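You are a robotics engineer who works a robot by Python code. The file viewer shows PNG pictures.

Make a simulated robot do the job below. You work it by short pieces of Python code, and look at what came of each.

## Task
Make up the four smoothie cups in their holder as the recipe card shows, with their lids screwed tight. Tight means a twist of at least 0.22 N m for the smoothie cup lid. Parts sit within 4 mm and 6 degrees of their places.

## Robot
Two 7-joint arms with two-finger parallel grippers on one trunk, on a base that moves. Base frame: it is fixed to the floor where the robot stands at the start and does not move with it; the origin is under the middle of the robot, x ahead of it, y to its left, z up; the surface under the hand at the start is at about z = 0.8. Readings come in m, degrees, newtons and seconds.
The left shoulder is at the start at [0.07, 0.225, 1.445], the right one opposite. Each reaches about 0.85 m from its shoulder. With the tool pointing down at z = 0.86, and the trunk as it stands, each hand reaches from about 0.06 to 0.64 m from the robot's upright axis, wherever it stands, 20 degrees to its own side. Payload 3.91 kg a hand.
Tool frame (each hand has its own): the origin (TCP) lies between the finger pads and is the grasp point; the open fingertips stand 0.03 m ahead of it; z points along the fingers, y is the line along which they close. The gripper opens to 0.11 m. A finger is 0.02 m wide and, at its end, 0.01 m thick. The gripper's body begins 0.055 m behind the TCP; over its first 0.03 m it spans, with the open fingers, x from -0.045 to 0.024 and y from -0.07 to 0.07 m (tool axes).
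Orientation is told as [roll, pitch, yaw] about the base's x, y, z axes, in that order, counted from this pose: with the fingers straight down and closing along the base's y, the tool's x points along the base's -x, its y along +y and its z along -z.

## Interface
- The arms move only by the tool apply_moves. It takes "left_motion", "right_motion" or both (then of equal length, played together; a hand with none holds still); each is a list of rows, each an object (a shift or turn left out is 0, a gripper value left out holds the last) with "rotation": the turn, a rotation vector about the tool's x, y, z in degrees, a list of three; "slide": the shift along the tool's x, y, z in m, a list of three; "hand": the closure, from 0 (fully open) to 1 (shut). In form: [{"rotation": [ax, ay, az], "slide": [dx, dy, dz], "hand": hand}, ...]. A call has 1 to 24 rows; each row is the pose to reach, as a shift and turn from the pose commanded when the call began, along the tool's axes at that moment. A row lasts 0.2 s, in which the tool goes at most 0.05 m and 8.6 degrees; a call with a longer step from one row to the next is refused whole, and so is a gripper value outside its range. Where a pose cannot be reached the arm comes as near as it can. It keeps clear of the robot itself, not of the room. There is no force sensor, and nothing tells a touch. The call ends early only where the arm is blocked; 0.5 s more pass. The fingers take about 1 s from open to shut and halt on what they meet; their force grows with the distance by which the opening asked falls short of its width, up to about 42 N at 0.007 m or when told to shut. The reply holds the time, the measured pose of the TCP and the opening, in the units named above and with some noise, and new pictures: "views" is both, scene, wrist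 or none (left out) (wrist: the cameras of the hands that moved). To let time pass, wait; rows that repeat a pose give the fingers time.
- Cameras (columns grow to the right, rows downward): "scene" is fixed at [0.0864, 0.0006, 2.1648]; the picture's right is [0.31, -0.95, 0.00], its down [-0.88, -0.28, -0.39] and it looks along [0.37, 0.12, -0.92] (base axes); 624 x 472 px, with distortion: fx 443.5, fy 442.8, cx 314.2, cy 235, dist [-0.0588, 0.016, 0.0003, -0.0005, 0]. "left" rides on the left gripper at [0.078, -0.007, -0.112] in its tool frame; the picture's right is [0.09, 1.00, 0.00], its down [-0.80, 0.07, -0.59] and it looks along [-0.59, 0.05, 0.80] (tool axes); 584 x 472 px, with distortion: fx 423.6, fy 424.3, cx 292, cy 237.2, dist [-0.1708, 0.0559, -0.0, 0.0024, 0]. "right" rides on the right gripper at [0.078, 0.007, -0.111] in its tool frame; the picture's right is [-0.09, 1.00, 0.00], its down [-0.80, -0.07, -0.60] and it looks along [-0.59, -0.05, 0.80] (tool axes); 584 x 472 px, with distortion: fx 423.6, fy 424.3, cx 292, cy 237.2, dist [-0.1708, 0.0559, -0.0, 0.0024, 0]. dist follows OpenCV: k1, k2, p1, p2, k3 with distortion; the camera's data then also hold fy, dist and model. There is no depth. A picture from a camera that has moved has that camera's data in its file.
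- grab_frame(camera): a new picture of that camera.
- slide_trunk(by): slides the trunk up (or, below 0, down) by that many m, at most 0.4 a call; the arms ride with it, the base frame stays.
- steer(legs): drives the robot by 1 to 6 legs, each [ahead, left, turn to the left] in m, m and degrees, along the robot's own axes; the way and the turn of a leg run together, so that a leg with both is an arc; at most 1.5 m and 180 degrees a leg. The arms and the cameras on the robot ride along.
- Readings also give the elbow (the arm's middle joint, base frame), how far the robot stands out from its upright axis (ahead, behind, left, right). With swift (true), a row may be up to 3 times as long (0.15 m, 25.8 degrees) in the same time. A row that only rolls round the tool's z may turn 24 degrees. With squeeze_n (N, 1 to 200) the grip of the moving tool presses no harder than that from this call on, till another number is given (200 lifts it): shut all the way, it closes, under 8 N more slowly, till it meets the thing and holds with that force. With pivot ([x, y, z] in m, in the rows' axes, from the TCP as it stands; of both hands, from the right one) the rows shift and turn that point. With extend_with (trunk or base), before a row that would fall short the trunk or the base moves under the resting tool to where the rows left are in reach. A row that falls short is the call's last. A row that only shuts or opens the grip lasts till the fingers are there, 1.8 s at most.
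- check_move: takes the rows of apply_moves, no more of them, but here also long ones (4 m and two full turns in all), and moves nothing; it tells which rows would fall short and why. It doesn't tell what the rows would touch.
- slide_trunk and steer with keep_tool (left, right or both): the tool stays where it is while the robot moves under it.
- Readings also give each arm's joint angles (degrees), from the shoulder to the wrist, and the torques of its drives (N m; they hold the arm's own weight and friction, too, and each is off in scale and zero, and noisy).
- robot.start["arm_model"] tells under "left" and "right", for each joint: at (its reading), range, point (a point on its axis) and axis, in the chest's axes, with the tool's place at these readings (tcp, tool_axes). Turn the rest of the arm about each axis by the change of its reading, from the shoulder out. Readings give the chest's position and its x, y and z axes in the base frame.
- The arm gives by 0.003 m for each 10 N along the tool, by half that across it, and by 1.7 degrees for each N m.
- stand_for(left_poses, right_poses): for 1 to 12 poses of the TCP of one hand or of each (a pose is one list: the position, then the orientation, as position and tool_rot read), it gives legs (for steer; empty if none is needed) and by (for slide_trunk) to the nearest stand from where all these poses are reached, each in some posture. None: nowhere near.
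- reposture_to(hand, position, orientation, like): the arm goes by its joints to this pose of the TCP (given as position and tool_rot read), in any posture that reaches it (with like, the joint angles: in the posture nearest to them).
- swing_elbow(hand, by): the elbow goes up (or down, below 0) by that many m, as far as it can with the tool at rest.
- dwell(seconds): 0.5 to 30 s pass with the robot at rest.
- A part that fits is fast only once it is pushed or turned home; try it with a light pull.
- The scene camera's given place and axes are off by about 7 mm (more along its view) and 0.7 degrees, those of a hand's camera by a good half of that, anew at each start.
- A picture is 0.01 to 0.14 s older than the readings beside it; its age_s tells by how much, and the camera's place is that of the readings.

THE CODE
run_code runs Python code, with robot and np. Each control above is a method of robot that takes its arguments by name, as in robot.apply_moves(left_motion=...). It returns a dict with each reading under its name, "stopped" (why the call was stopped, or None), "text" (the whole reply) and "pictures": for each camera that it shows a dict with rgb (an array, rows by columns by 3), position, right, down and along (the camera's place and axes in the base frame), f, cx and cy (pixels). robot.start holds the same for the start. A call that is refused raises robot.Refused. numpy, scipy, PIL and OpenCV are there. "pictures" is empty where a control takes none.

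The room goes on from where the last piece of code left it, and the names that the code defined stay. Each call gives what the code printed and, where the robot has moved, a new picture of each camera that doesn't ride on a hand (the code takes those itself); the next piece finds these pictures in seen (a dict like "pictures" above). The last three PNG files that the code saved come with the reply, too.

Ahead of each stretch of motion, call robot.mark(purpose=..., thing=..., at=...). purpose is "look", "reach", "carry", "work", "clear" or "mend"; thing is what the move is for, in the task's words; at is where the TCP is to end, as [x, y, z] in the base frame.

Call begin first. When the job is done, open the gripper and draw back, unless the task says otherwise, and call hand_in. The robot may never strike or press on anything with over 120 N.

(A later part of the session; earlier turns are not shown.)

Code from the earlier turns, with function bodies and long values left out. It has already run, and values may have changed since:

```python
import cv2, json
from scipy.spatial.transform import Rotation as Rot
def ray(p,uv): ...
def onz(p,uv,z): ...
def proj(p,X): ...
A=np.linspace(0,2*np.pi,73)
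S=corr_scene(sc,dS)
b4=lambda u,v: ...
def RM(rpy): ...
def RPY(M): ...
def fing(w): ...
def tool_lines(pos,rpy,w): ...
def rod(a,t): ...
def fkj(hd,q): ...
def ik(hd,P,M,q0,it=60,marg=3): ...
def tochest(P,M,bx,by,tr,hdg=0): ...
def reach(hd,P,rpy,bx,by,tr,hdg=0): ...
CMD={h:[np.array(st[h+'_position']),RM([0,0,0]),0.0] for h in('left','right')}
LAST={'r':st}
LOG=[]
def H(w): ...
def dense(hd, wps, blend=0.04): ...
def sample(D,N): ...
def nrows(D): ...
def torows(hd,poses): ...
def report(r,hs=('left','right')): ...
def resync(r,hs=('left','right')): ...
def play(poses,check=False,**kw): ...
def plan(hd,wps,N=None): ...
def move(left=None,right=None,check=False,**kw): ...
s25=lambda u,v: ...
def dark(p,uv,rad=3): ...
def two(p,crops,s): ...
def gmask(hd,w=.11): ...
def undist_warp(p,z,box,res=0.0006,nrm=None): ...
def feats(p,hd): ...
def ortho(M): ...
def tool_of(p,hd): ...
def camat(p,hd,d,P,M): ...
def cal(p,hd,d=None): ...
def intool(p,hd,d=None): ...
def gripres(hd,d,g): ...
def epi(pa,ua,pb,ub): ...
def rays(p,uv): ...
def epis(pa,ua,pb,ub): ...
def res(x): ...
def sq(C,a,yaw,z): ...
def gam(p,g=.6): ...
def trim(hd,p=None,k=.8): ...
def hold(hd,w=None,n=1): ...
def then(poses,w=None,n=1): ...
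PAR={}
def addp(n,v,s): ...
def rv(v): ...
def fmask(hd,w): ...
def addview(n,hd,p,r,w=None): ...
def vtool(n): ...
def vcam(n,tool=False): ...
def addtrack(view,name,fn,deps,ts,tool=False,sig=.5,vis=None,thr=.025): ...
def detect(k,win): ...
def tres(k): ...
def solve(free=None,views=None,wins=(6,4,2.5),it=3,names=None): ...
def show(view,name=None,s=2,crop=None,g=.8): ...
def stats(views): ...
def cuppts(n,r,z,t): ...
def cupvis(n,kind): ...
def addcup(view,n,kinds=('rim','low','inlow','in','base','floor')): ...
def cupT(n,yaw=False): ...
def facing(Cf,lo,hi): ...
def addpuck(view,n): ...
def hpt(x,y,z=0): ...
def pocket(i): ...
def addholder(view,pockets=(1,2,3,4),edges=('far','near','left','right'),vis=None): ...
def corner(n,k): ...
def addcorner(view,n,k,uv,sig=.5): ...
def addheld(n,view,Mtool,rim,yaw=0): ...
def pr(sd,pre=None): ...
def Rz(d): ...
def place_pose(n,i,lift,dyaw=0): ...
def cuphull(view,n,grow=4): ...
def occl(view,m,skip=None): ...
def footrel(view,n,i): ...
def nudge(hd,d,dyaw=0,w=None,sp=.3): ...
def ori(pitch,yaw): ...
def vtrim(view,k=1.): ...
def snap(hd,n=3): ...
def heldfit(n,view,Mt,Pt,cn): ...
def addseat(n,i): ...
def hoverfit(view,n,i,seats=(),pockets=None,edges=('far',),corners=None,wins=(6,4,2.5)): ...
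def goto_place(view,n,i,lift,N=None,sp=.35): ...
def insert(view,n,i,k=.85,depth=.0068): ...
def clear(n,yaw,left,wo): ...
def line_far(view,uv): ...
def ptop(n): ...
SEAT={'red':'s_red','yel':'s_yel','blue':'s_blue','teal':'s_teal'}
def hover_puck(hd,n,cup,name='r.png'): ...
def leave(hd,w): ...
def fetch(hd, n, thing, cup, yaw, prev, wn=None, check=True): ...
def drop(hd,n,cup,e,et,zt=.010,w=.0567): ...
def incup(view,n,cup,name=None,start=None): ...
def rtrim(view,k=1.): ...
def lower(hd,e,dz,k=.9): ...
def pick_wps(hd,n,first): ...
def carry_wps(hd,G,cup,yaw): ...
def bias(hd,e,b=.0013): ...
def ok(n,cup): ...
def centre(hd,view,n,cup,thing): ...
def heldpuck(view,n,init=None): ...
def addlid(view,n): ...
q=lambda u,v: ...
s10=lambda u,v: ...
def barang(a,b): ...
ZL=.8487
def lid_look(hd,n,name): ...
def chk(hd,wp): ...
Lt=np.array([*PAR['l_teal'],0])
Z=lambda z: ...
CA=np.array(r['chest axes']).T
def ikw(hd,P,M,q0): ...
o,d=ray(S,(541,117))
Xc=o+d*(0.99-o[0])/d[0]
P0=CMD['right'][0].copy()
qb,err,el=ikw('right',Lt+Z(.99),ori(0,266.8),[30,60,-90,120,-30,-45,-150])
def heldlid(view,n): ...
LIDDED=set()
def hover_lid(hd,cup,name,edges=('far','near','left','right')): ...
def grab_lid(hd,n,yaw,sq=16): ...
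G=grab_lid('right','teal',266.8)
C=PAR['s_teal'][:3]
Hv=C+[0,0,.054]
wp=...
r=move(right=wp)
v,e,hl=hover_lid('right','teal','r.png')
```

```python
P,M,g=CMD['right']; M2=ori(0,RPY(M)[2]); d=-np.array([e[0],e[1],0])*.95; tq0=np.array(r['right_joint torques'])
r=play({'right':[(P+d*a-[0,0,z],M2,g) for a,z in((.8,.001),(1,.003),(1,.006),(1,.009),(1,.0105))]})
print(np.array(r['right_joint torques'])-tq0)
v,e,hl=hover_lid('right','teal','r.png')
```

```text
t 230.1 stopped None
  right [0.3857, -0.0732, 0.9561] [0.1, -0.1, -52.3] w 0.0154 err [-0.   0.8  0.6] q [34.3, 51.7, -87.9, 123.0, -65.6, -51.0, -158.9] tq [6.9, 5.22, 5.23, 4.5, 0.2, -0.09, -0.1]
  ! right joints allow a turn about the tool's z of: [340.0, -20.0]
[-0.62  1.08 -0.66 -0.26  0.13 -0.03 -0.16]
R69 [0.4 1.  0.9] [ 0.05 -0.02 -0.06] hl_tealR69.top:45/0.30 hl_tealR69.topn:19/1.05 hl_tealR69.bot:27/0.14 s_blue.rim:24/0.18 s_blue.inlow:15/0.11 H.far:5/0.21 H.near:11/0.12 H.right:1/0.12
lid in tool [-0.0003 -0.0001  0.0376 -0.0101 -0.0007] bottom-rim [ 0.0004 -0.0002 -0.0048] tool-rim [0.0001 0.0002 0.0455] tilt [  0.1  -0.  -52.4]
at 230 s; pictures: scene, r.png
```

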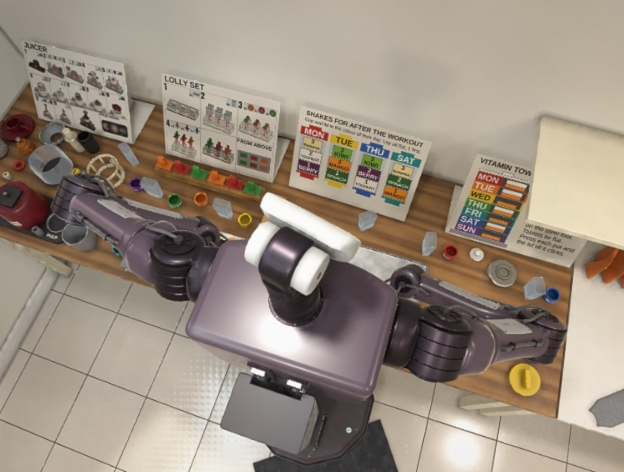

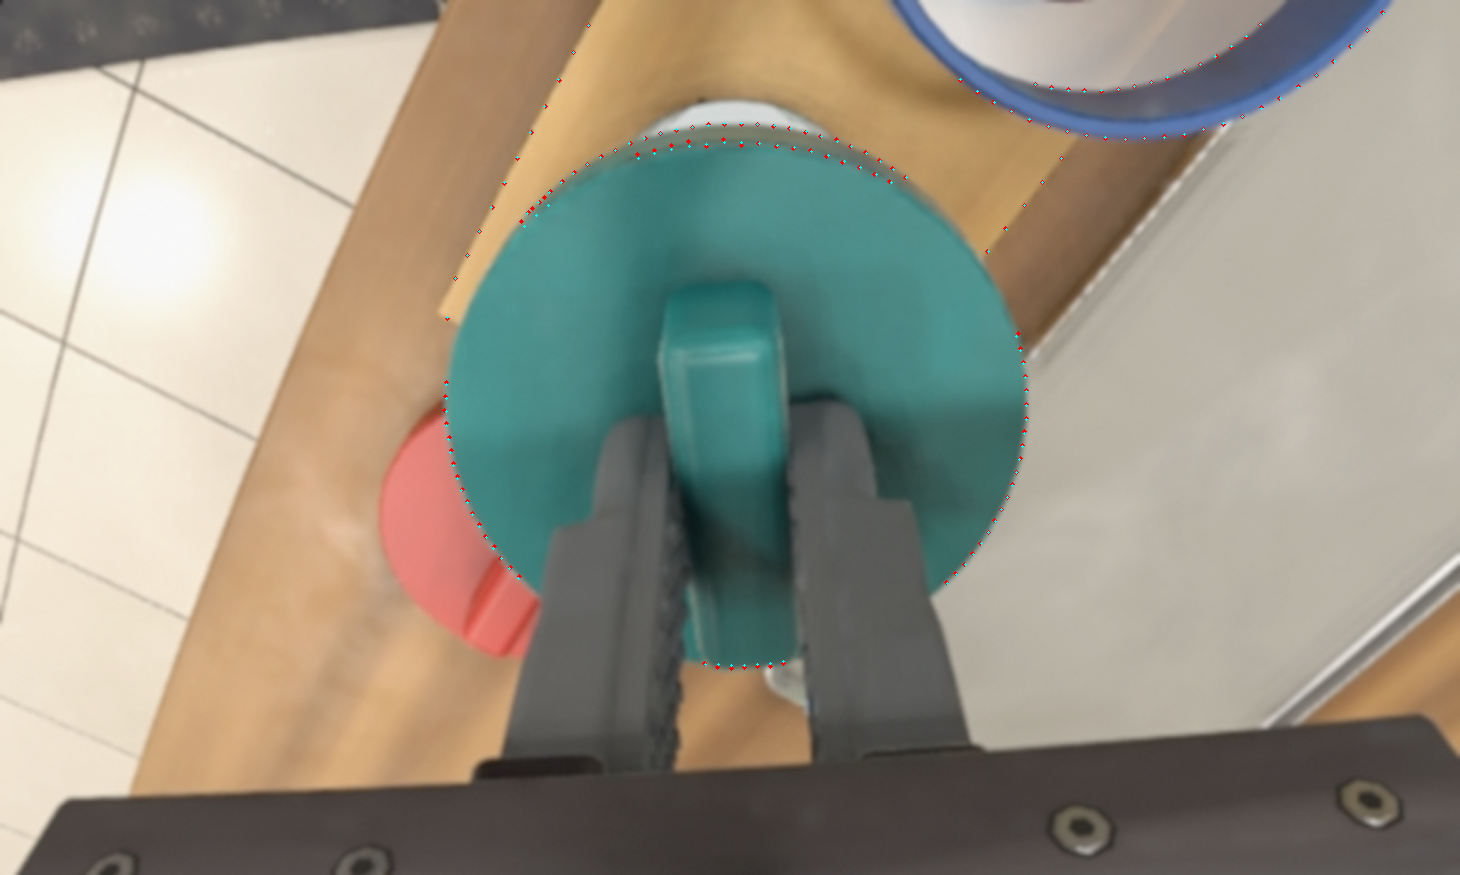

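```python
def force(hd,r,r0):
    _,_,J,_=fkj(hd,r[hd+'_joint angles']); Jv=J[:3]; dt=np.array(r[hd+'_joint torques'])-np.array(r0[hd+'_joint torques']); w=1/np.array([.5,.5,.45,.35,.12,.12,.1])
    Fx=np.linalg.lstsq(np.r_[(-Jv.T*w[:,None]),np.eye(3)/10],np.r_[dt*w,np.zeros(3)],rcond=None)[0]; return (CA@Fx).round(1)
rref=LAST['r']
P,M,g=CMD['right']
r=play({'right':[(P-[0,0,z],M,g) for z in(.002,.004)]}); print(force('right',r,rref))
v,e,hl=hover_lid('right','teal',None)
```

```text
t 230.7 stopped None
  right [0.3857, -0.073, 0.956] [0.1, -0.2, -52.3] w 0.0154 err [-0.   1.   4.5] q [34.3, 51.6, -87.9, 122.8, -65.6, -50.9, -159.0] tq [5.84, 4.0, 4.16, 2.1, 0.38, 0.02, -0.01]
  ! right joints allow a turn about the tool's z of: [350.0, -20.0]
[-0.5 -1.6 10.7]
R70 [0.4 0.9 0.9] [ 0.06 -0.01 -0.06] hl_tealR70.top:45/0.35 hl_tealR70.topn:20/0.47 hl_tealR70.bot:27/0.15 s_blue.rim:24/0.15 s_blue.inlow:15/0.15 H.far:5/0.13 H.near:11/0.15 H.right:1/0.18
lid in tool [-0.0003 -0.0001  0.0376 -0.0085 -0.0006] bottom-rim [ 0.0004 -0.0001 -0.0049] tool-rim [0.0001 0.0003 0.0454] tilt [  0.1  -0.1 -52.3]
at 231 s; pictures: scene
```

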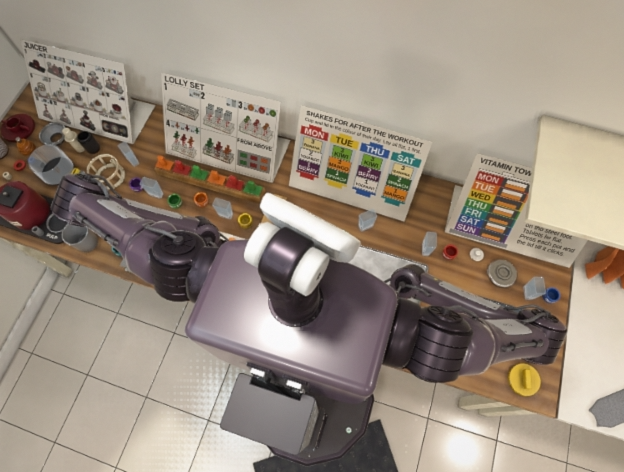

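```python
TURN={}
def turn(hd,cup,deg,dz=0,step=22):
    P,M,g=CMD[hd]; rows=[]; a=0
    if dz: a=min(8,deg); P=P-[0,0,dz]; rows.append((P,M@rv(np.array([0,0,np.radians(a)])),g))
    n=int(np.ceil((deg-a)/step-1e-9))
    for x in np.linspace(a,deg,n+1)[1:]: rows.append((P,M@rv(np.array([0,0,np.radians(x)])),g))
    P0,M0,_=CMD[hd]; ang=([a] if dz else [])+list(np.linspace(a,deg,n+1)[1:])
    mot=[{'slide':(M0.T@(P-P0)).tolist(),'rotation':[0,0,float(x)],'hand':float(g)} for x in ang]
    r=robot.apply_moves(**{hd+'_motion':mot}); CMD[hd]=[rows[-1][0],rows[-1][1],g]; report(r,[hd]); TURN[cup]=TURN.get(cup,0)+deg
    lag=np.degrees(Rot.from_matrix(RM(r[hd+'_tool_rot']).T@CMD[hd][1]).as_rotvec())
    print('  turned',TURN[cup],'lag',lag.round(2),'tq7',r[hd+'_joint torques'][6],'z',r[hd+'_position'][2]); return r
robot.mark(purpose='work',thing='teal smoothie cup lid',at=(C+[0,0,.04]).tolist())
r=turn('right','teal',170,dz=-.0012); print(force('right',r,rref))
v,e,hl=hover_lid('right','teal','r.png')
```

```text
t 233.0 stopped None
  right [0.3843, -0.073, 0.955] [0.1, -0.2, 137.9] w 0.0154 err [-1.4  1.   2.3] q [9.6, 49.3, -60.1, 121.7, -72.6, -57.4, 0.3] tq [4.81, 6.2, 5.06, 3.2, -0.13, -0.74, 0.03]
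  ! right joints allow a turn about the tool's z of: [180.0, -190.0]
  turned 170 lag [ 0.1  0.2 -0.1] tq7 0.03 z 0.955
[-0.1  2.9  3.1]
R71 [2.4 0.3 0.4] [ 0.1  -0.12 -0.05] hl_tealR71.top:45/0.21 hl_tealR71.topn:25/0.28 hl_tealR71.bot:27/0.16 s_blue.rim:9/0.25 s_blue.low:17/0.06 s_blue.inlow:11/0.12 s_blue.in:18/0.32 H.near:1/0.49
lid in tool [-0.0002 -0.0001  0.037  -0.0076 -0.0009] bottom-rim [ 0.0005 -0.0003 -0.007 ] tool-rim [ 0.0007 -0.0007  0.0428] tilt [ -0.1  -0.2 137.9]
at 233 s; pictures: scene, r.png
```

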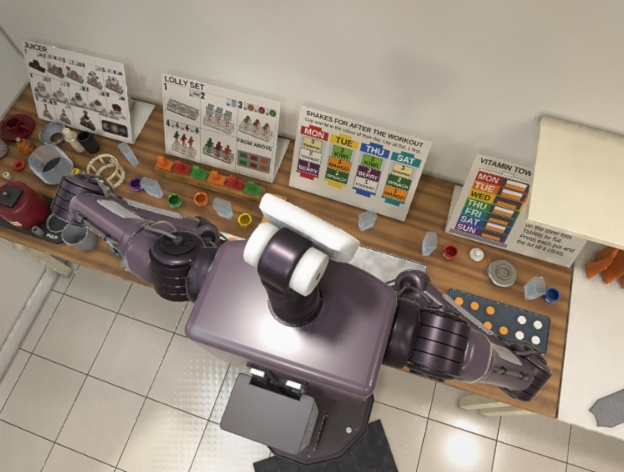

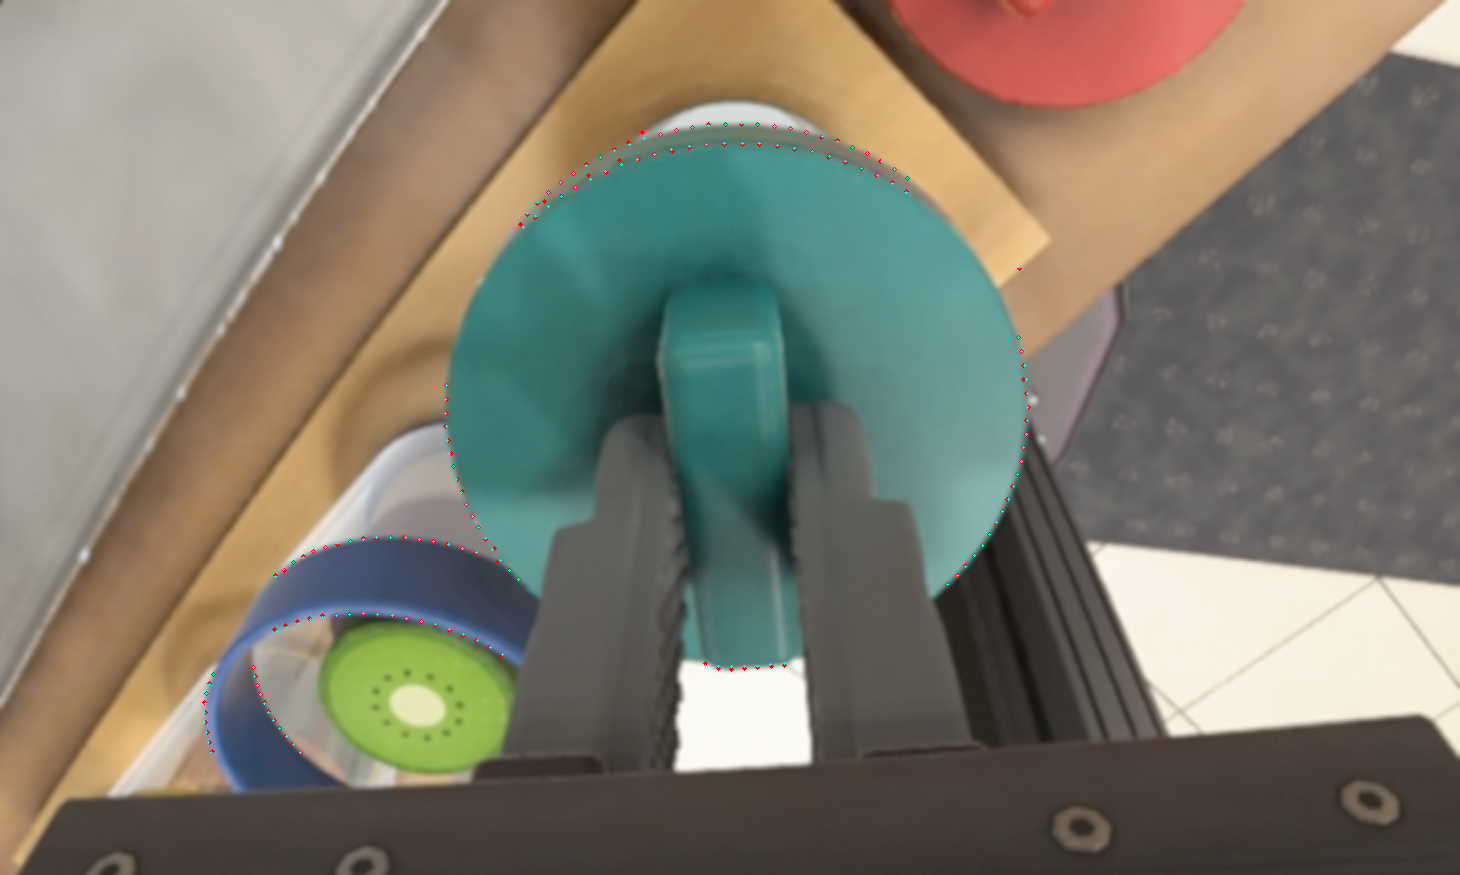

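```python
r=turn('right','teal',75,dz=.0008)
for k in range(5):
    if r['right_joint torques'][6]>.2 or r['right_grip_width']>.0168 or r['right_joint angles'][6]>150: break
    r=turn('right','teal',18,step=9)
```

```text
t 234.3 stopped None
  right [0.3859, -0.0711, 0.9541] [0.0, -0.1, 63.2] w 0.0154 err [0.2 2.9 2.2] q [9.0, 49.3, -59.7, 121.5, -71.7, -57.8, 74.0] tq [4.12, 7.14, 4.48, 3.97, -0.23, -0.64, -0.02]
  ! right joints allow a turn about the tool's z of: [100.0, -280.0]
  turned 245 lag [0.  0.1 0.2] tq7 -0.02 z 0.9541
t 235.0 stopped None
  right [0.3851, -0.0731, 0.9546] [0.1, -0.4, 45.1] w 0.0154 err [-0.6  0.9  2.7] q [9.0, 49.6, -59.6, 121.9, -71.7, -57.6, 91.9] tq [3.68, 7.08, 4.1, 3.67, -0.17, -0.46, -0.01]
  ! right joints allow a turn about the tool's z of: [90.0, -300.0]
  turned 263 lag [0.1 0.4 0.1] tq7 -0.01 z 0.9546
t 235.8 stopped None
  right [0.3847, -0.0728, 0.9544] [0.0, -0.2, 27.3] w 0.0154 err [-1.   1.2  2.5] q [10.2, 49.7, -61.2, 122.0, -71.5, -57.8, 110.9] tq [4.3, 5.94, 4.18, 3.5, -0.25, -0.08, 0.05]
  ! right joints allow a turn about the tool's z of: [70.0, -320.0]
  turned 281 lag [0.  0.2 0.3] tq7 0.05 z 0.9544
t 236.6 stopped None
  right [0.3847, -0.073, 0.9542] [0.0, -0.2, 9.1] w 0.0154 err [-1.   1.   2.3] q [10.0, 49.5, -61.0, 121.7, -71.5, -57.9, 128.8] tq [3.81, 6.57, 3.94, 4.64, -0.09, -0.12, 0.06]
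  ! right joints allow a turn about the tool's z of: [50.0, -340.0]
  turned 299 lag [0.  0.2 0.1] tq7 0.06 z 0.9542
t 237.3 stopped None
  right [0.3838, -0.073, 0.9528] [0.1, -0.3, -8.7] w 0.0154 err [-1.9  1.   0.9] q [8.0, 49.1, -58.8, 121.7, -72.0, -58.5, 145.6] tq [3.85, 6.84, 4.55, 4.43, -0.31, -0.08, 0.03]
  ! right joints allow a turn about the tool's z of: [30.0, -360.0]
  turned 317 lag [0.1 0.3 0.3] tq7 0.03 z 0.9528
t 238.0 stopped None
  right [0.3838, -0.0733, 0.9525] [0.1, -0.1, -26.7] w 0.0154 err [-1.9  0.7  0.6] q [4.8, 48.2, -55.0, 121.6, -72.9, -59.5, 161.9] tq [3.14, 6.75, 3.88, 3.63, -0.06, -0.12, 0.08]
  ! right joints allow a turn about the tool's z of: [10.0, -360.0]
  turned 335 lag [0.1 0.1 0.3] tq7 0.08 z 0.9525
at 238 s; pictures: scene
```

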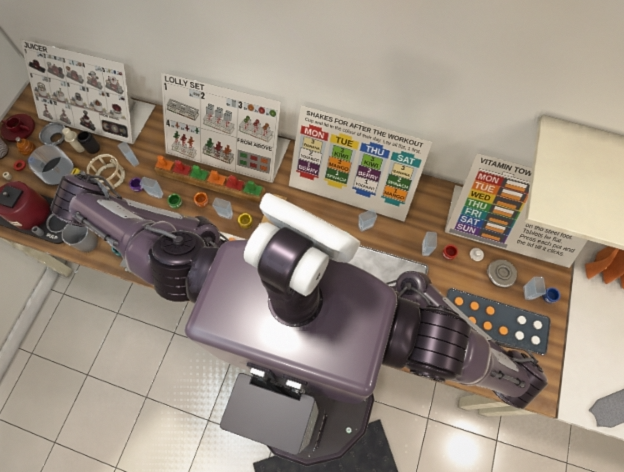

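```python
v,e,hl=hover_lid('right','teal',None)
def rewind(hd,deg=180,sq=16,dz=0):
    P,M,g=CMD[hd]; go=H(.068); n=int(np.ceil(deg/23)); s=(M.T@np.array([0,0,dz])).tolist()
    mot=[{'hand':go}]+([{'slide':s,'hand':go}] if dz else [])+[{'slide':s,'rotation':[0,0,-float(x)],'hand':go} for x in np.linspace(0,deg,n+1)[1:]]
    mot+=[{'slide':s,'rotation':[0,0,-deg],'hand':go},{'slide':s,'rotation':[0,0,-deg],'hand':1.0}]
    r=robot.apply_moves(**{hd+'_motion':mot},squeeze_n=sq); CMD[hd]=[P+[0,0,dz],M@rv(np.array([0,0,-np.radians(deg)])),1.0]; report(r,[hd]); return r
r=rewind('right',180,dz=.001)
v,e,hl=hover_lid('right','teal','r.png')
```

```text
R72 [0.6 1.  1.1] [ 0.09 -0.04 -0.02] hl_tealR72.top:45/0.26 hl_tealR72.topn:23/0.20 hl_tealR72.bot:27/0.10 s_blue.rim:19/0.48 s_blue.low:11/0.15 s_blue.inlow:20/0.17 s_blue.in:10/0.22 H.far:4/0.02 H.right:3/0.10
lid in tool [-0.0003 -0.      0.0372 -0.0063  0.0007] bottom-rim [-0.0009 -0.0007 -0.0084] tool-rim [-0.0013 -0.0006  0.0415] tilt [  0.2  -0.1 -26.7]
t 244.4 stopped None
  right [0.3842, -0.0731, 0.9524] [0.1, 0.0, 152.9] w 0.0152 err [-1.5  0.9 -0.5] q [30.9, 51.7, -84.6, 122.2, -65.7, -51.7, -6.2] tq [6.78, 5.53, 5.58, 4.76, 0.1, -0.14, -0.1]
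  ! right joints allow a turn about the tool's z of: [190.0, -190.0]
R73 [ 2.4 -0.4  0.7] [ 0.08 -0.04 -0.05] hl_tealR73.top:45/0.23 hl_tealR73.topn:9/3.80 hl_tealR73.bot:25/0.48 s_blue.rim:17/0.31 s_blue.low:25/0.11 s_blue.inlow:29/0.15 s_blue.in:27/0.34 H.right:12/0.29
lid in tool [-0.0017 -0.0002  0.0371 -0.0277 -0.0012] bottom-rim [-0.0003 -0.0003 -0.0088] tool-rim [ 0.0014 -0.0014  0.041 ] tilt [  0.    0.  152.8]
at 244 s; pictures: scene, r.png
```

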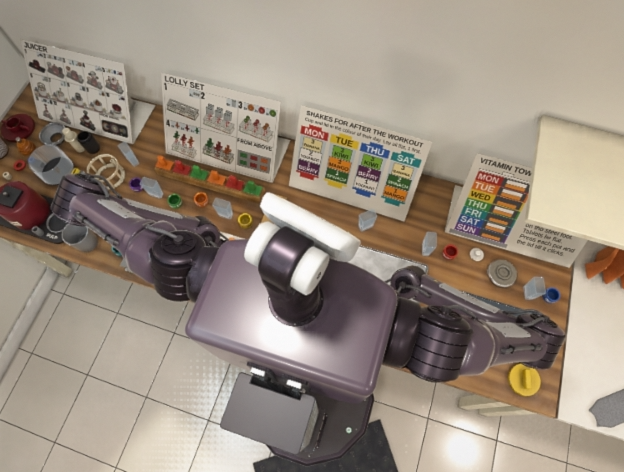

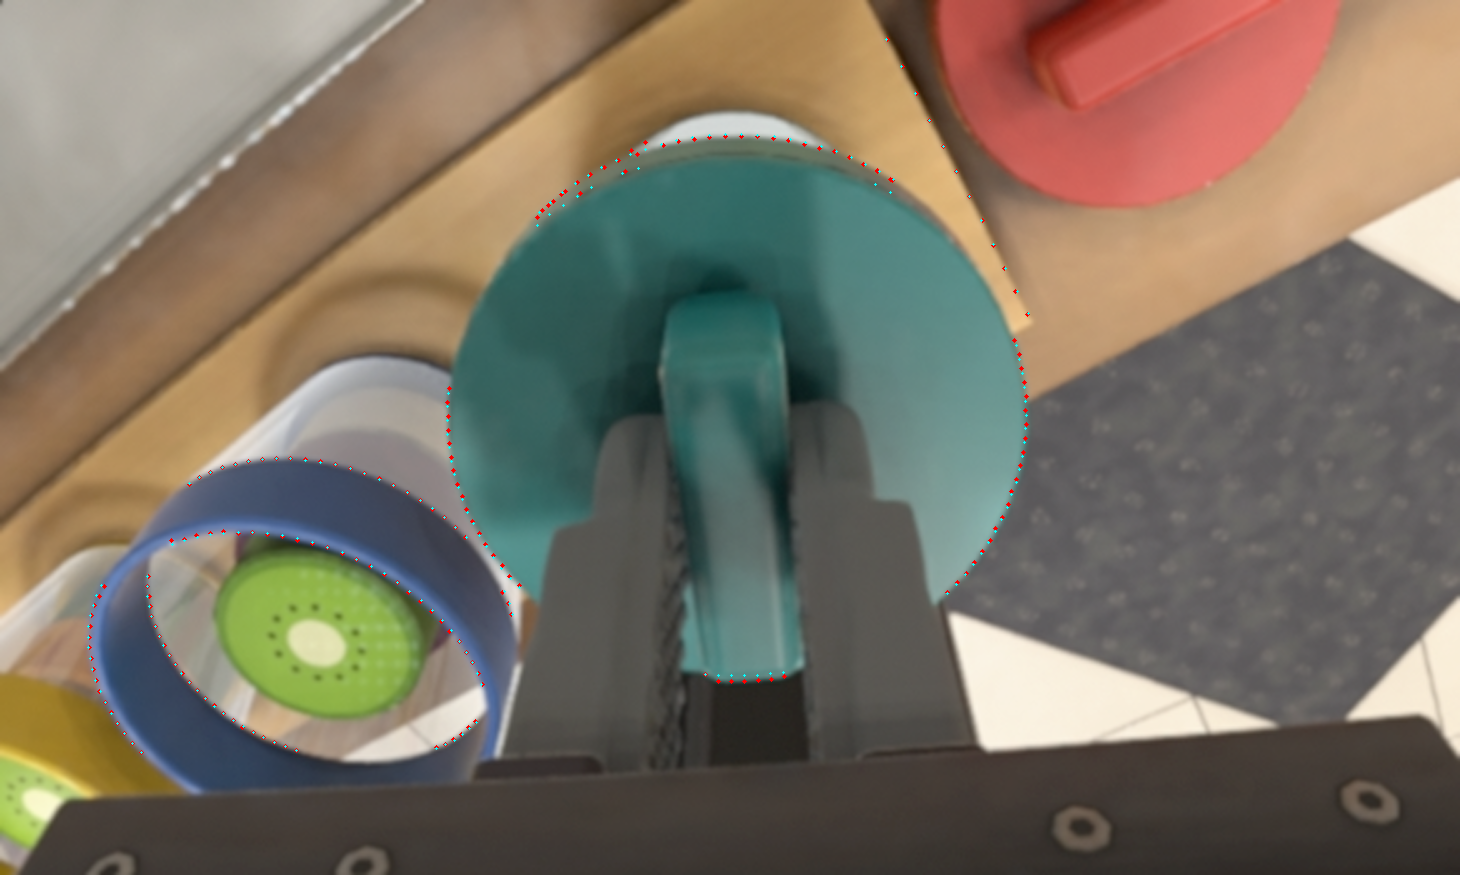

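```python
def turn2(hd,cup,deg,c_tool,dz=0,step=8):
    P,M,g=CMD[hd]; c=P+M@np.array([c_tool[0],c_tool[1],0]); n=int(np.ceil(deg/step-1e-9)); rows=[]
    for f in np.linspace(0,1,n+1)[1:]:
        M2=M@rv(np.array([0,0,np.radians(deg*f)])); rows.append((c-M2@np.array([c_tool[0],c_tool[1],0])-[0,0,dz*f],M2,g))
    r=robot.apply_moves(**{hd+'_motion':torows(hd,rows)}); CMD[hd]=list(rows[-1]); LAST['r']=r; TURN[cup]=TURN.get(cup,0)+deg
    lag=np.degrees(Rot.from_matrix(RM(r[hd+'_tool_rot']).T@CMD[hd][1]).as_rotvec())
    print('t',r['time_s'],r['stopped'],'turned',TURN[cup],'lag',lag[2].round(2),'tq',r[hd+'_joint torques'],'z',r[hd+'_position'][2],'w',r[hd+'_grip_width'],'j7',r[hd+'_joint angles'][6]); return r
ct=(-.0017,0)
for k in range(11):
    r=turn2('right','teal',15,ct,dz=.0002 if k else .0012)
    if r['right_joint torques'][6]>.17 or r['right_grip_width']>.0163 or r['stopped']: break
```

```text
t 245.2 None turned 350 lag 0.5 tq [5.86, 6.9, 5.14, 4.04, -0.03, -0.48, 0.18] z 0.9523 w 0.0152 j7 7.5
at 245 s; pictures: scene
```

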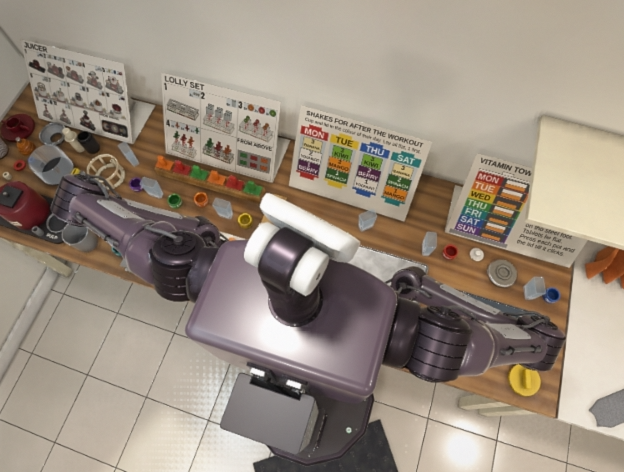

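```python
z7={h:np.array([l[h+'_joint torques'][6] for l in LOG if l['time_s']<228]) for h in('left','right')}; print({h:(v.mean().round(3),v.std().round(3)) for h,v in z7.items()})
r=turn2('right','teal',6,ct,step=3)
v,e,hl=hover_lid('right','teal','r.png')
```

```text
{'left': (np.float64(-0.047), np.float64(0.037)), 'right': (np.float64(-0.063), np.float64(0.044))}
t 245.9 None turned 356 lag 0.7 tq [5.85, 7.28, 5.01, 4.22, -0.03, -0.39, 0.3] z 0.9513 w 0.0152 j7 12.6
R74 [1.1 0.1 0.7] [ 0.04 -0.12  0.09] hl_tealR74.top:44/0.36 hl_tealR74.topn:7/0.63 hl_tealR74.bot:25/0.20 s_blue.rim:4/0.20 s_blue.low:16/0.16 s_blue.inlow:7/0.02 s_blue.in:16/0.41 H.far:41/0.40 H.near:2/0.09
lid in tool [-0.0018 -0.0001  0.0367 -0.0174 -0.0006] bottom-rim [-0.0003  0.     -0.0091] tool-rim [ 0.0009 -0.0018  0.0404] tilt [ -0.3  -0.1 132.8]
at 246 s; pictures: scene, r.png
```

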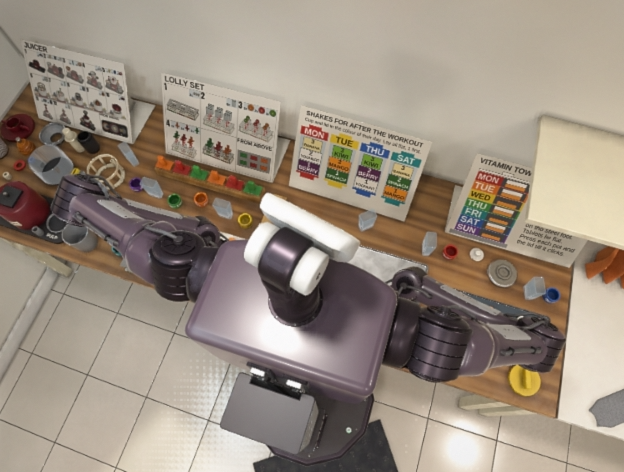

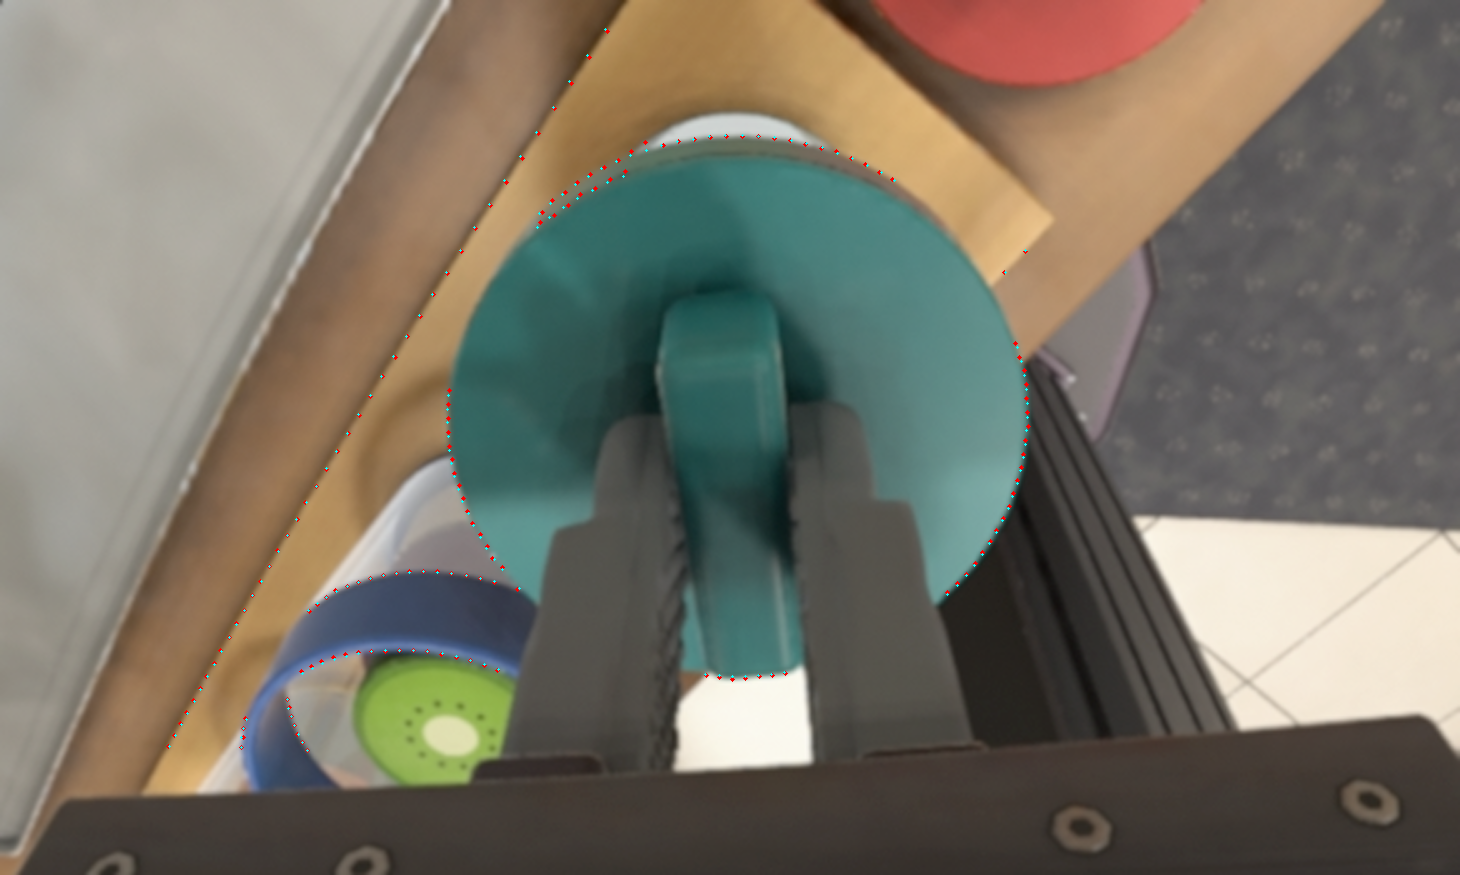

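```python
r=turn2('right','teal',5,ct,step=2.5)
v,e,hl=hover_lid('right','teal','r.png')
```

```text
t 246.5 None turned 361 lag 0.8 tq [5.49, 5.29, 5.08, 3.69, 0.09, -0.37, 0.31] z 0.9513 w 0.0153 j7 17.4
R75 [1.2 0.1 0.7] [ 0.02 -0.1   0.05] hl_tealR75.top:45/0.26 hl_tealR75.topn:7/0.80 hl_tealR75.bot:25/0.20 s_blue.rim:2/0.17 s_blue.low:15/0.08 s_blue.inlow:3/0.10 s_blue.in:13/0.44 H.far:39/0.37 H.near:2/0.25
lid in tool [-0.0018 -0.0001  0.0367 -0.0163 -0.0011] bottom-rim [-0.0003  0.0001 -0.0092] tool-rim [ 0.0007 -0.0017  0.0403] tilt [ -0.3   0.  127.8]
at 247 s; pictures: scene, r.png
```

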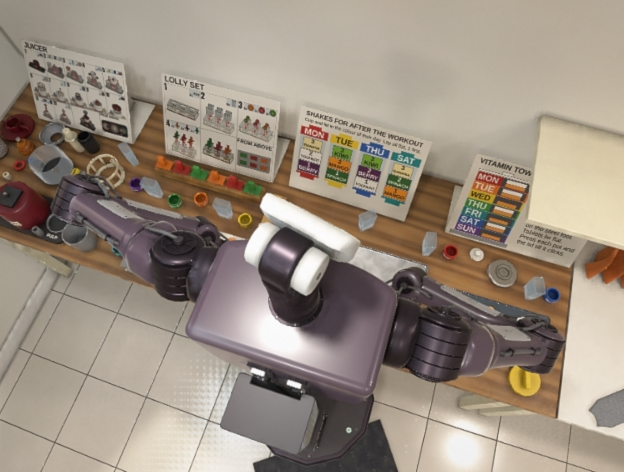

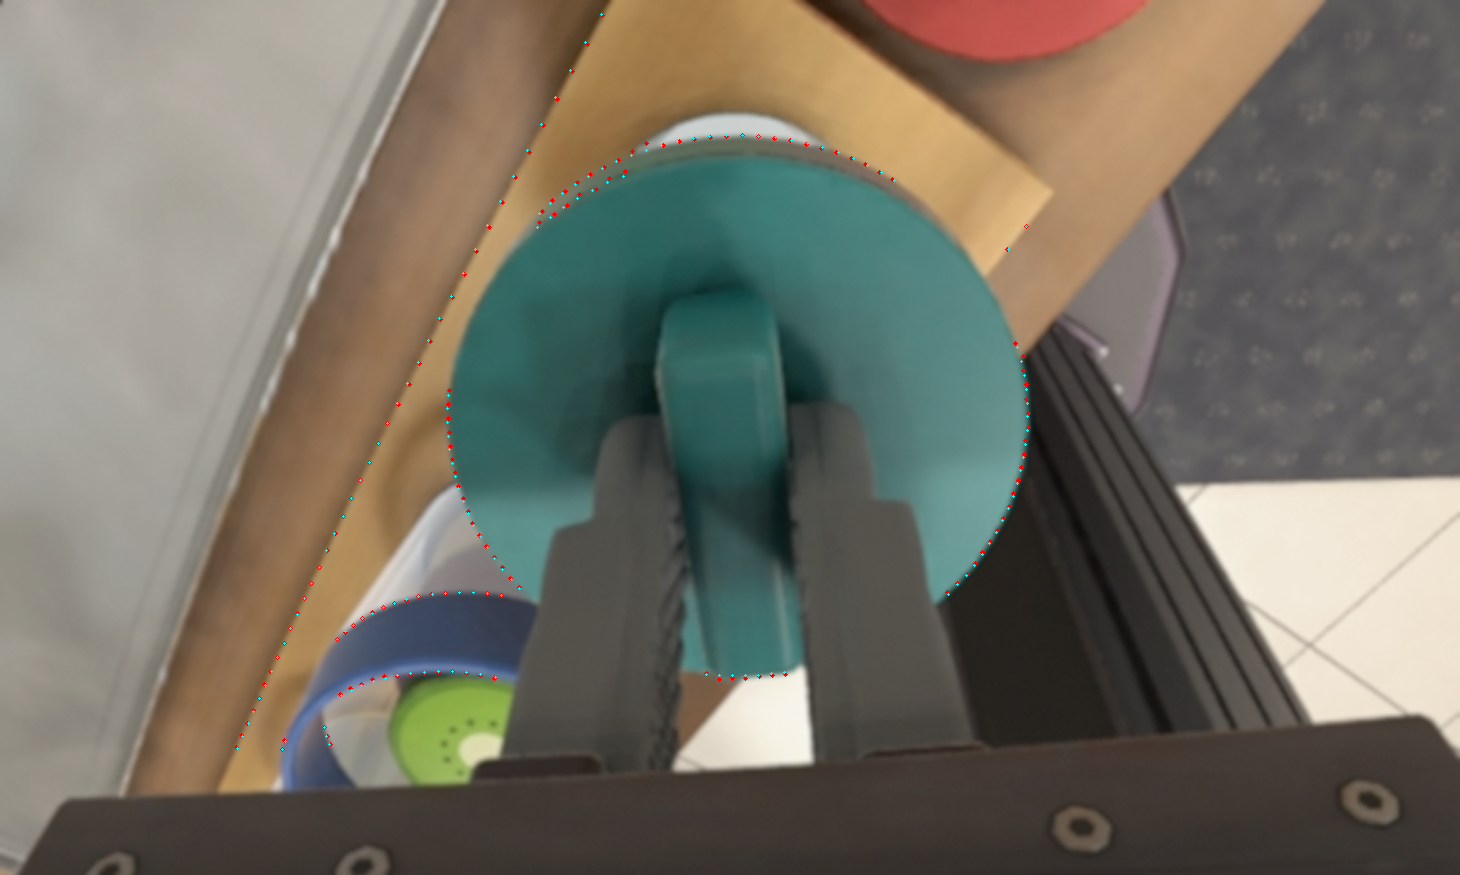

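```python
LIDDED.add('teal')
P0=CMD['right'][0].copy(); Ly=np.array([*PAR['l_yel'],0])
wp=[(P0+[0,0,.035],None,.032,.7,0),(P0+[0,-.03,.055],ori(0,135),.032,1,.02),(Ly+[0,.04,.98],ori(0,186),.032,1,.04),(Ly+Z(.915),ori(0,191),.032,.8)]
t=chk('right',wp+[(Ly+Z(ZL),None,None),(Ly+Z(.96),ori(0,200),None),((.385,-.30,1.01),ori(0,260),None),((.385,.10,1.01),ori(0,345),None),((.385,.136,.95),ori(0,350),None)]); print(t)
assert 'every row' in t[1]
robot.mark(purpose='clear',thing='teal smoothie cup lid',at=(P0+[0,0,.05]).tolist())
r=play({'right':hold('right',.032)})
robot.mark(purpose='reach',thing='yellow smoothie cup lid',at=[*PAR['l_yel'],ZL])
r=move(right=wp); v=lid_look('right','yel','r.png')
```

```text
(37, 'right hand would fall short: row 20, 21, 22, 23, 24 (row 20: joint 5, 7 at its end (1 is at the shoulder); short by 0.011 m and 46.0 degrees; another posture of the arm reaches the last pose; with extend_with the robot looks for a')
Traceback (most recent call last):
  File "code88", line 6, in <module>
    assert 'every row' in t[1]
           ^^^^^^^^^^^^^^^^^^^
AssertionError
at 247 s; pictures: scene
```

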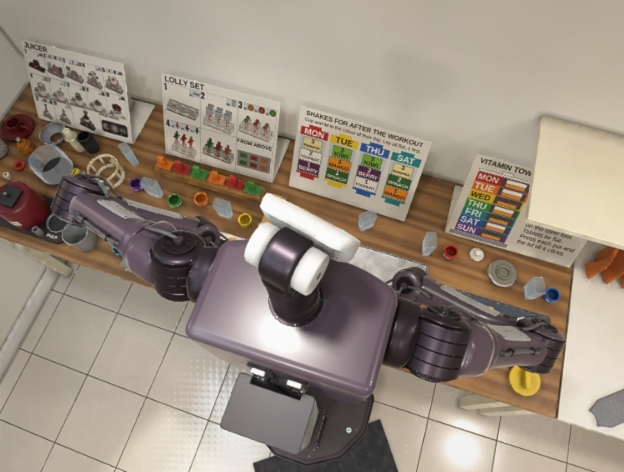

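```python
import inspect
print(chk('right',wp))
robot.mark(purpose='clear',thing='teal smoothie cup lid',at=(P0+[0,0,.035]).tolist())
play({'right':hold('right',.032)})
robot.mark(purpose='reach',thing='yellow smoothie cup lid',at=[Ly[0],Ly[1],ZL])
move(right=wp)
v=lid_look('right','yel','r.png')
```

```text
(15, 'every row is in reach')
t 247.9 stopped None
  right [0.3835, -0.0722, 0.9525] [0.2, -0.2, 126.8] w 0.0323 err [-1.7  2.4  0.8] q [28.2, 51.8, -81.5, 122.3, -66.6, -52.3, 19.0] tq [6.78, 4.25, 5.61, 4.8, 0.04, -0.31, -0.01]
  ! right joints allow a turn about the tool's z of: [170.0, -220.0]
t 251.2 stopped None
  right [0.3754, -0.5426, 0.9142] [-0.3, -0.2, -168.7] w 0.0323 err [-1.1  0.9 -0.8] q [16.8, 88.5, -81.8, 75.8, -25.0, 12.3, -106.4] tq [3.97, 19.58, 5.15, -2.26, 0.2, -0.24, 0.0]
  ! right joints allow a turn about the tool's z of: [270.0, -60.0]
R76 [-0.   0.   0.1] [0. 0. 0.] l_yel.top:44/0.10
yel [ 0.3769 -0.5436] tool [ 0.3761 -0.5428  0.9145] cmd err [-0.0004  0.0007 -0.0005]
at 251 s; pictures: scene, r.png
```

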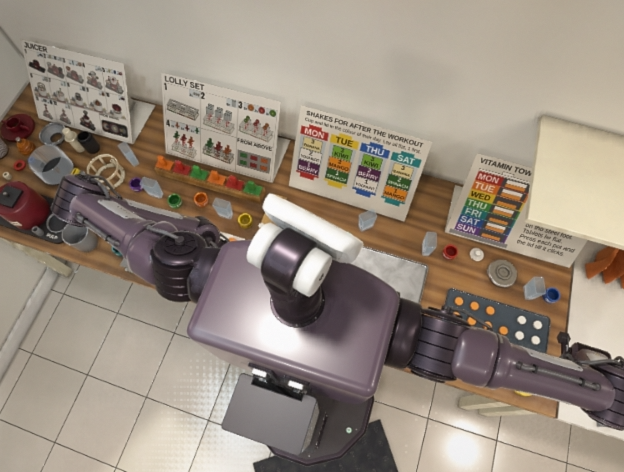

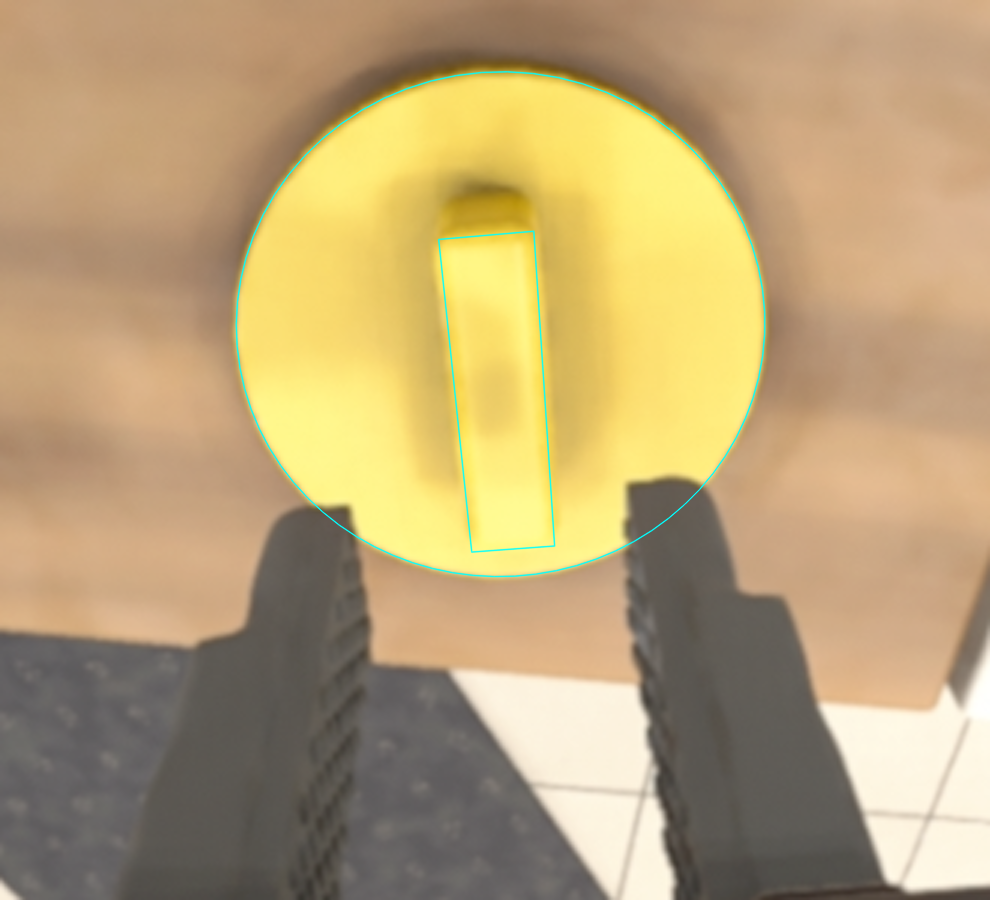

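```python
vY=v
C=PAR['s_yel'][:3].copy(); Hv=C+[0,0,.054]
G=np.array([*PAR['l_yel'],ZL])
def carry_wp(G,Hv,yaw0,yaw1,ymid=None):
    M=ori(0,yaw1)
    return [(G+[0,0,.03],None,None,.7,0),((G[0],G[1]+.05*np.sign(Hv[1]-G[1]),.99),ori(0,yaw0+.08*(yaw1-yaw0)),None,1,.05),((Hv[0],Hv[1]-.05*np.sign(Hv[1]-G[1]),1.003),ori(0,yaw0+.9*(yaw1-yaw0)),None,1,.03),(Hv+[0,0,.018],M,None,.9,.012),(Hv,M,None,.3)]
for y1 in (230,250,270,290,310):
    w=[(G,None,None,1,0)]+carry_wp(G,Hv,191,y1)
    print(y1,chk('right',w), ikw('right',Hv,ori(0,y1),[28.2, 51.8, -81.5, 122.3, -66.6, -52.3, -60]))
```

```text
230 (22, 'every row is in reach') (array([  57.,    1., -106.,  101.,  -80.,  -35.,  -39.]), np.float64(0.0003), array([ 0.468, -0.131,  1.282]))
250 (22, 'every row is in reach') (array([  57.,    2., -105.,  101.,  -80.,  -35.,  -59.]), np.float64(0.0002), array([ 0.467, -0.132,  1.281]))
270 (22, 'every row is in reach') (array([  57.,    2., -105.,  101.,  -80.,  -35.,  -79.]), np.float64(0.0001), array([ 0.467, -0.132,  1.281]))
290 (22, 'every row is in reach') (array([  57.,    1., -106.,  101.,  -79.,  -35.,  -99.]), np.float64(0.0003), array([ 0.468, -0.131,  1.283]))
310 (22, 'every row is in reach') (array([  58.,    1., -106.,  101.,  -79.,  -34., -119.]), np.float64(0.0), array([ 0.469, -0.131,  1.284]))
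at 251 s; pictures: scene
```

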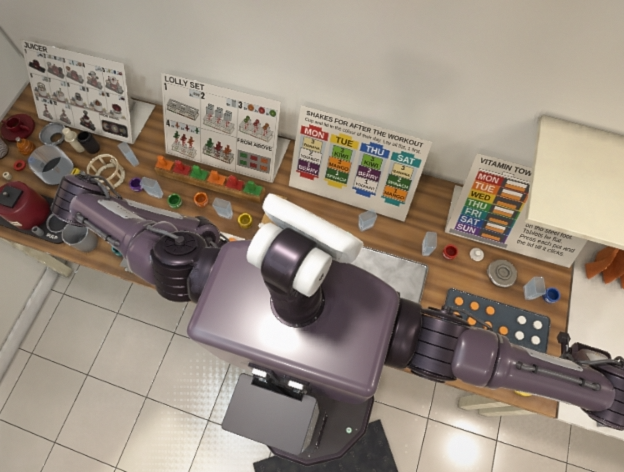

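```python
print([ (j['range']) for j in robot.start['arm_model']['right']['joints']] if 'joints' in robot.start['arm_model']['right'] else robot.start['arm_model']['right'])
vtrim(vY,.8)
G=grab_lid('right','yel',191)
robot.mark(purpose='carry',thing='yellow smoothie cup lid',at=(C+[0,0,.043]).tolist())
w=carry_wp(G,Hv,191,280); t=chk('right',w); print(t); assert 'every row' in t[1]
move(right=w)
v,e,hl=hover_lid('right','yel','r.png')
```

```text
{'at': [10.77, -5.84, -2.16, 93.18, -23.46, -103.88, 26.2], 'range': [[-66.0, 170.0], [-23.0, 147.0], [-147.0, 147.0], [2.0, 144.0], [-84.0, 84.0], [-115.0, 115.0], [-172.0, 172.0]], 'point': [[0.0324, -0.1566, -0.0017], [0.0324, -0.2266, -0.0017], [0.0514, -0.2173, -0.0892], [0.1153, -0.195, -0.289], [0.3949, -0.1839, -0.2314], [0.4593, -0.1521, -0.21], [0.4622, -0.1521, -0.265]], 'axis': [[0.0, -1.0, -0.0011], [-0.9772, 0.0002, -0.2124], [0.2113, 0.1028, -0.972], [0.0585, -0.994, -0.0925], [0.2651, 0.1048, -0.9585], [0.4368, -0.8993, 0.0225], [0.0511, -0.0002, -0.9987]], 'slides': [False, False, False, False, False, False, False], 'tcp': [0.4691, -0.1521, -0.3998], 'tool_axes': [[-0.9987, 0.0046, -0.0511], [0.0046, 1.0, 0.0001], [0.0511, -0.0002, -0.9987]]}
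t 254.2 stopped None
  right [0.3761, -0.5434, 0.848] [0.3, 0.1, -169.0] w 0.0154 err [-0.8  0.2 -0.7] q [19.3, 76.2, -88.4, 61.5, -20.7, 14.0, -106.2] tq [3.2, 18.13, 3.65, -2.29, 0.18, -0.43, -0.08]
  ! right joints allow a turn about the tool's z of: [360.0, -70.0]
(20, 'every row is in reach')
t 259.4 stopped None
  right [0.3883, 0.1351, 0.9649] [0.2, 0.0, -80.5] w 0.0154 err [ 3.1 -0.8 -2.3] q [66.8, -3.7, -116.5, 101.7, -69.8, -28.9, -83.4] tq [10.66, -2.97, 8.76, 3.08, 0.09, -0.27, 0.02]
  ! right joints allow a turn about the tool's z of: [260.0, -100.0]
R77 [ 0.4 -0.2  1.1] [ 0.04 -0.01 -0.03] hl_yelR77.top:44/0.28 hl_yelR77.topn:23/0.23 hl_yelR77.bot:26/0.27 s_yel.low:4/0.82 s_blue.in:9/0.06 H.far:6/0.39 H.near:8/0.29
lid in tool [-0.     -0.0002  0.0368 -0.0049  0.0009] bottom-rim [ 0.0037 -0.0006  0.0033] tool-rim [ 0.0037 -0.0006  0.0528] tilt [  0.3   0.1 -80.5]
at 259 s; pictures: scene, r.png
```

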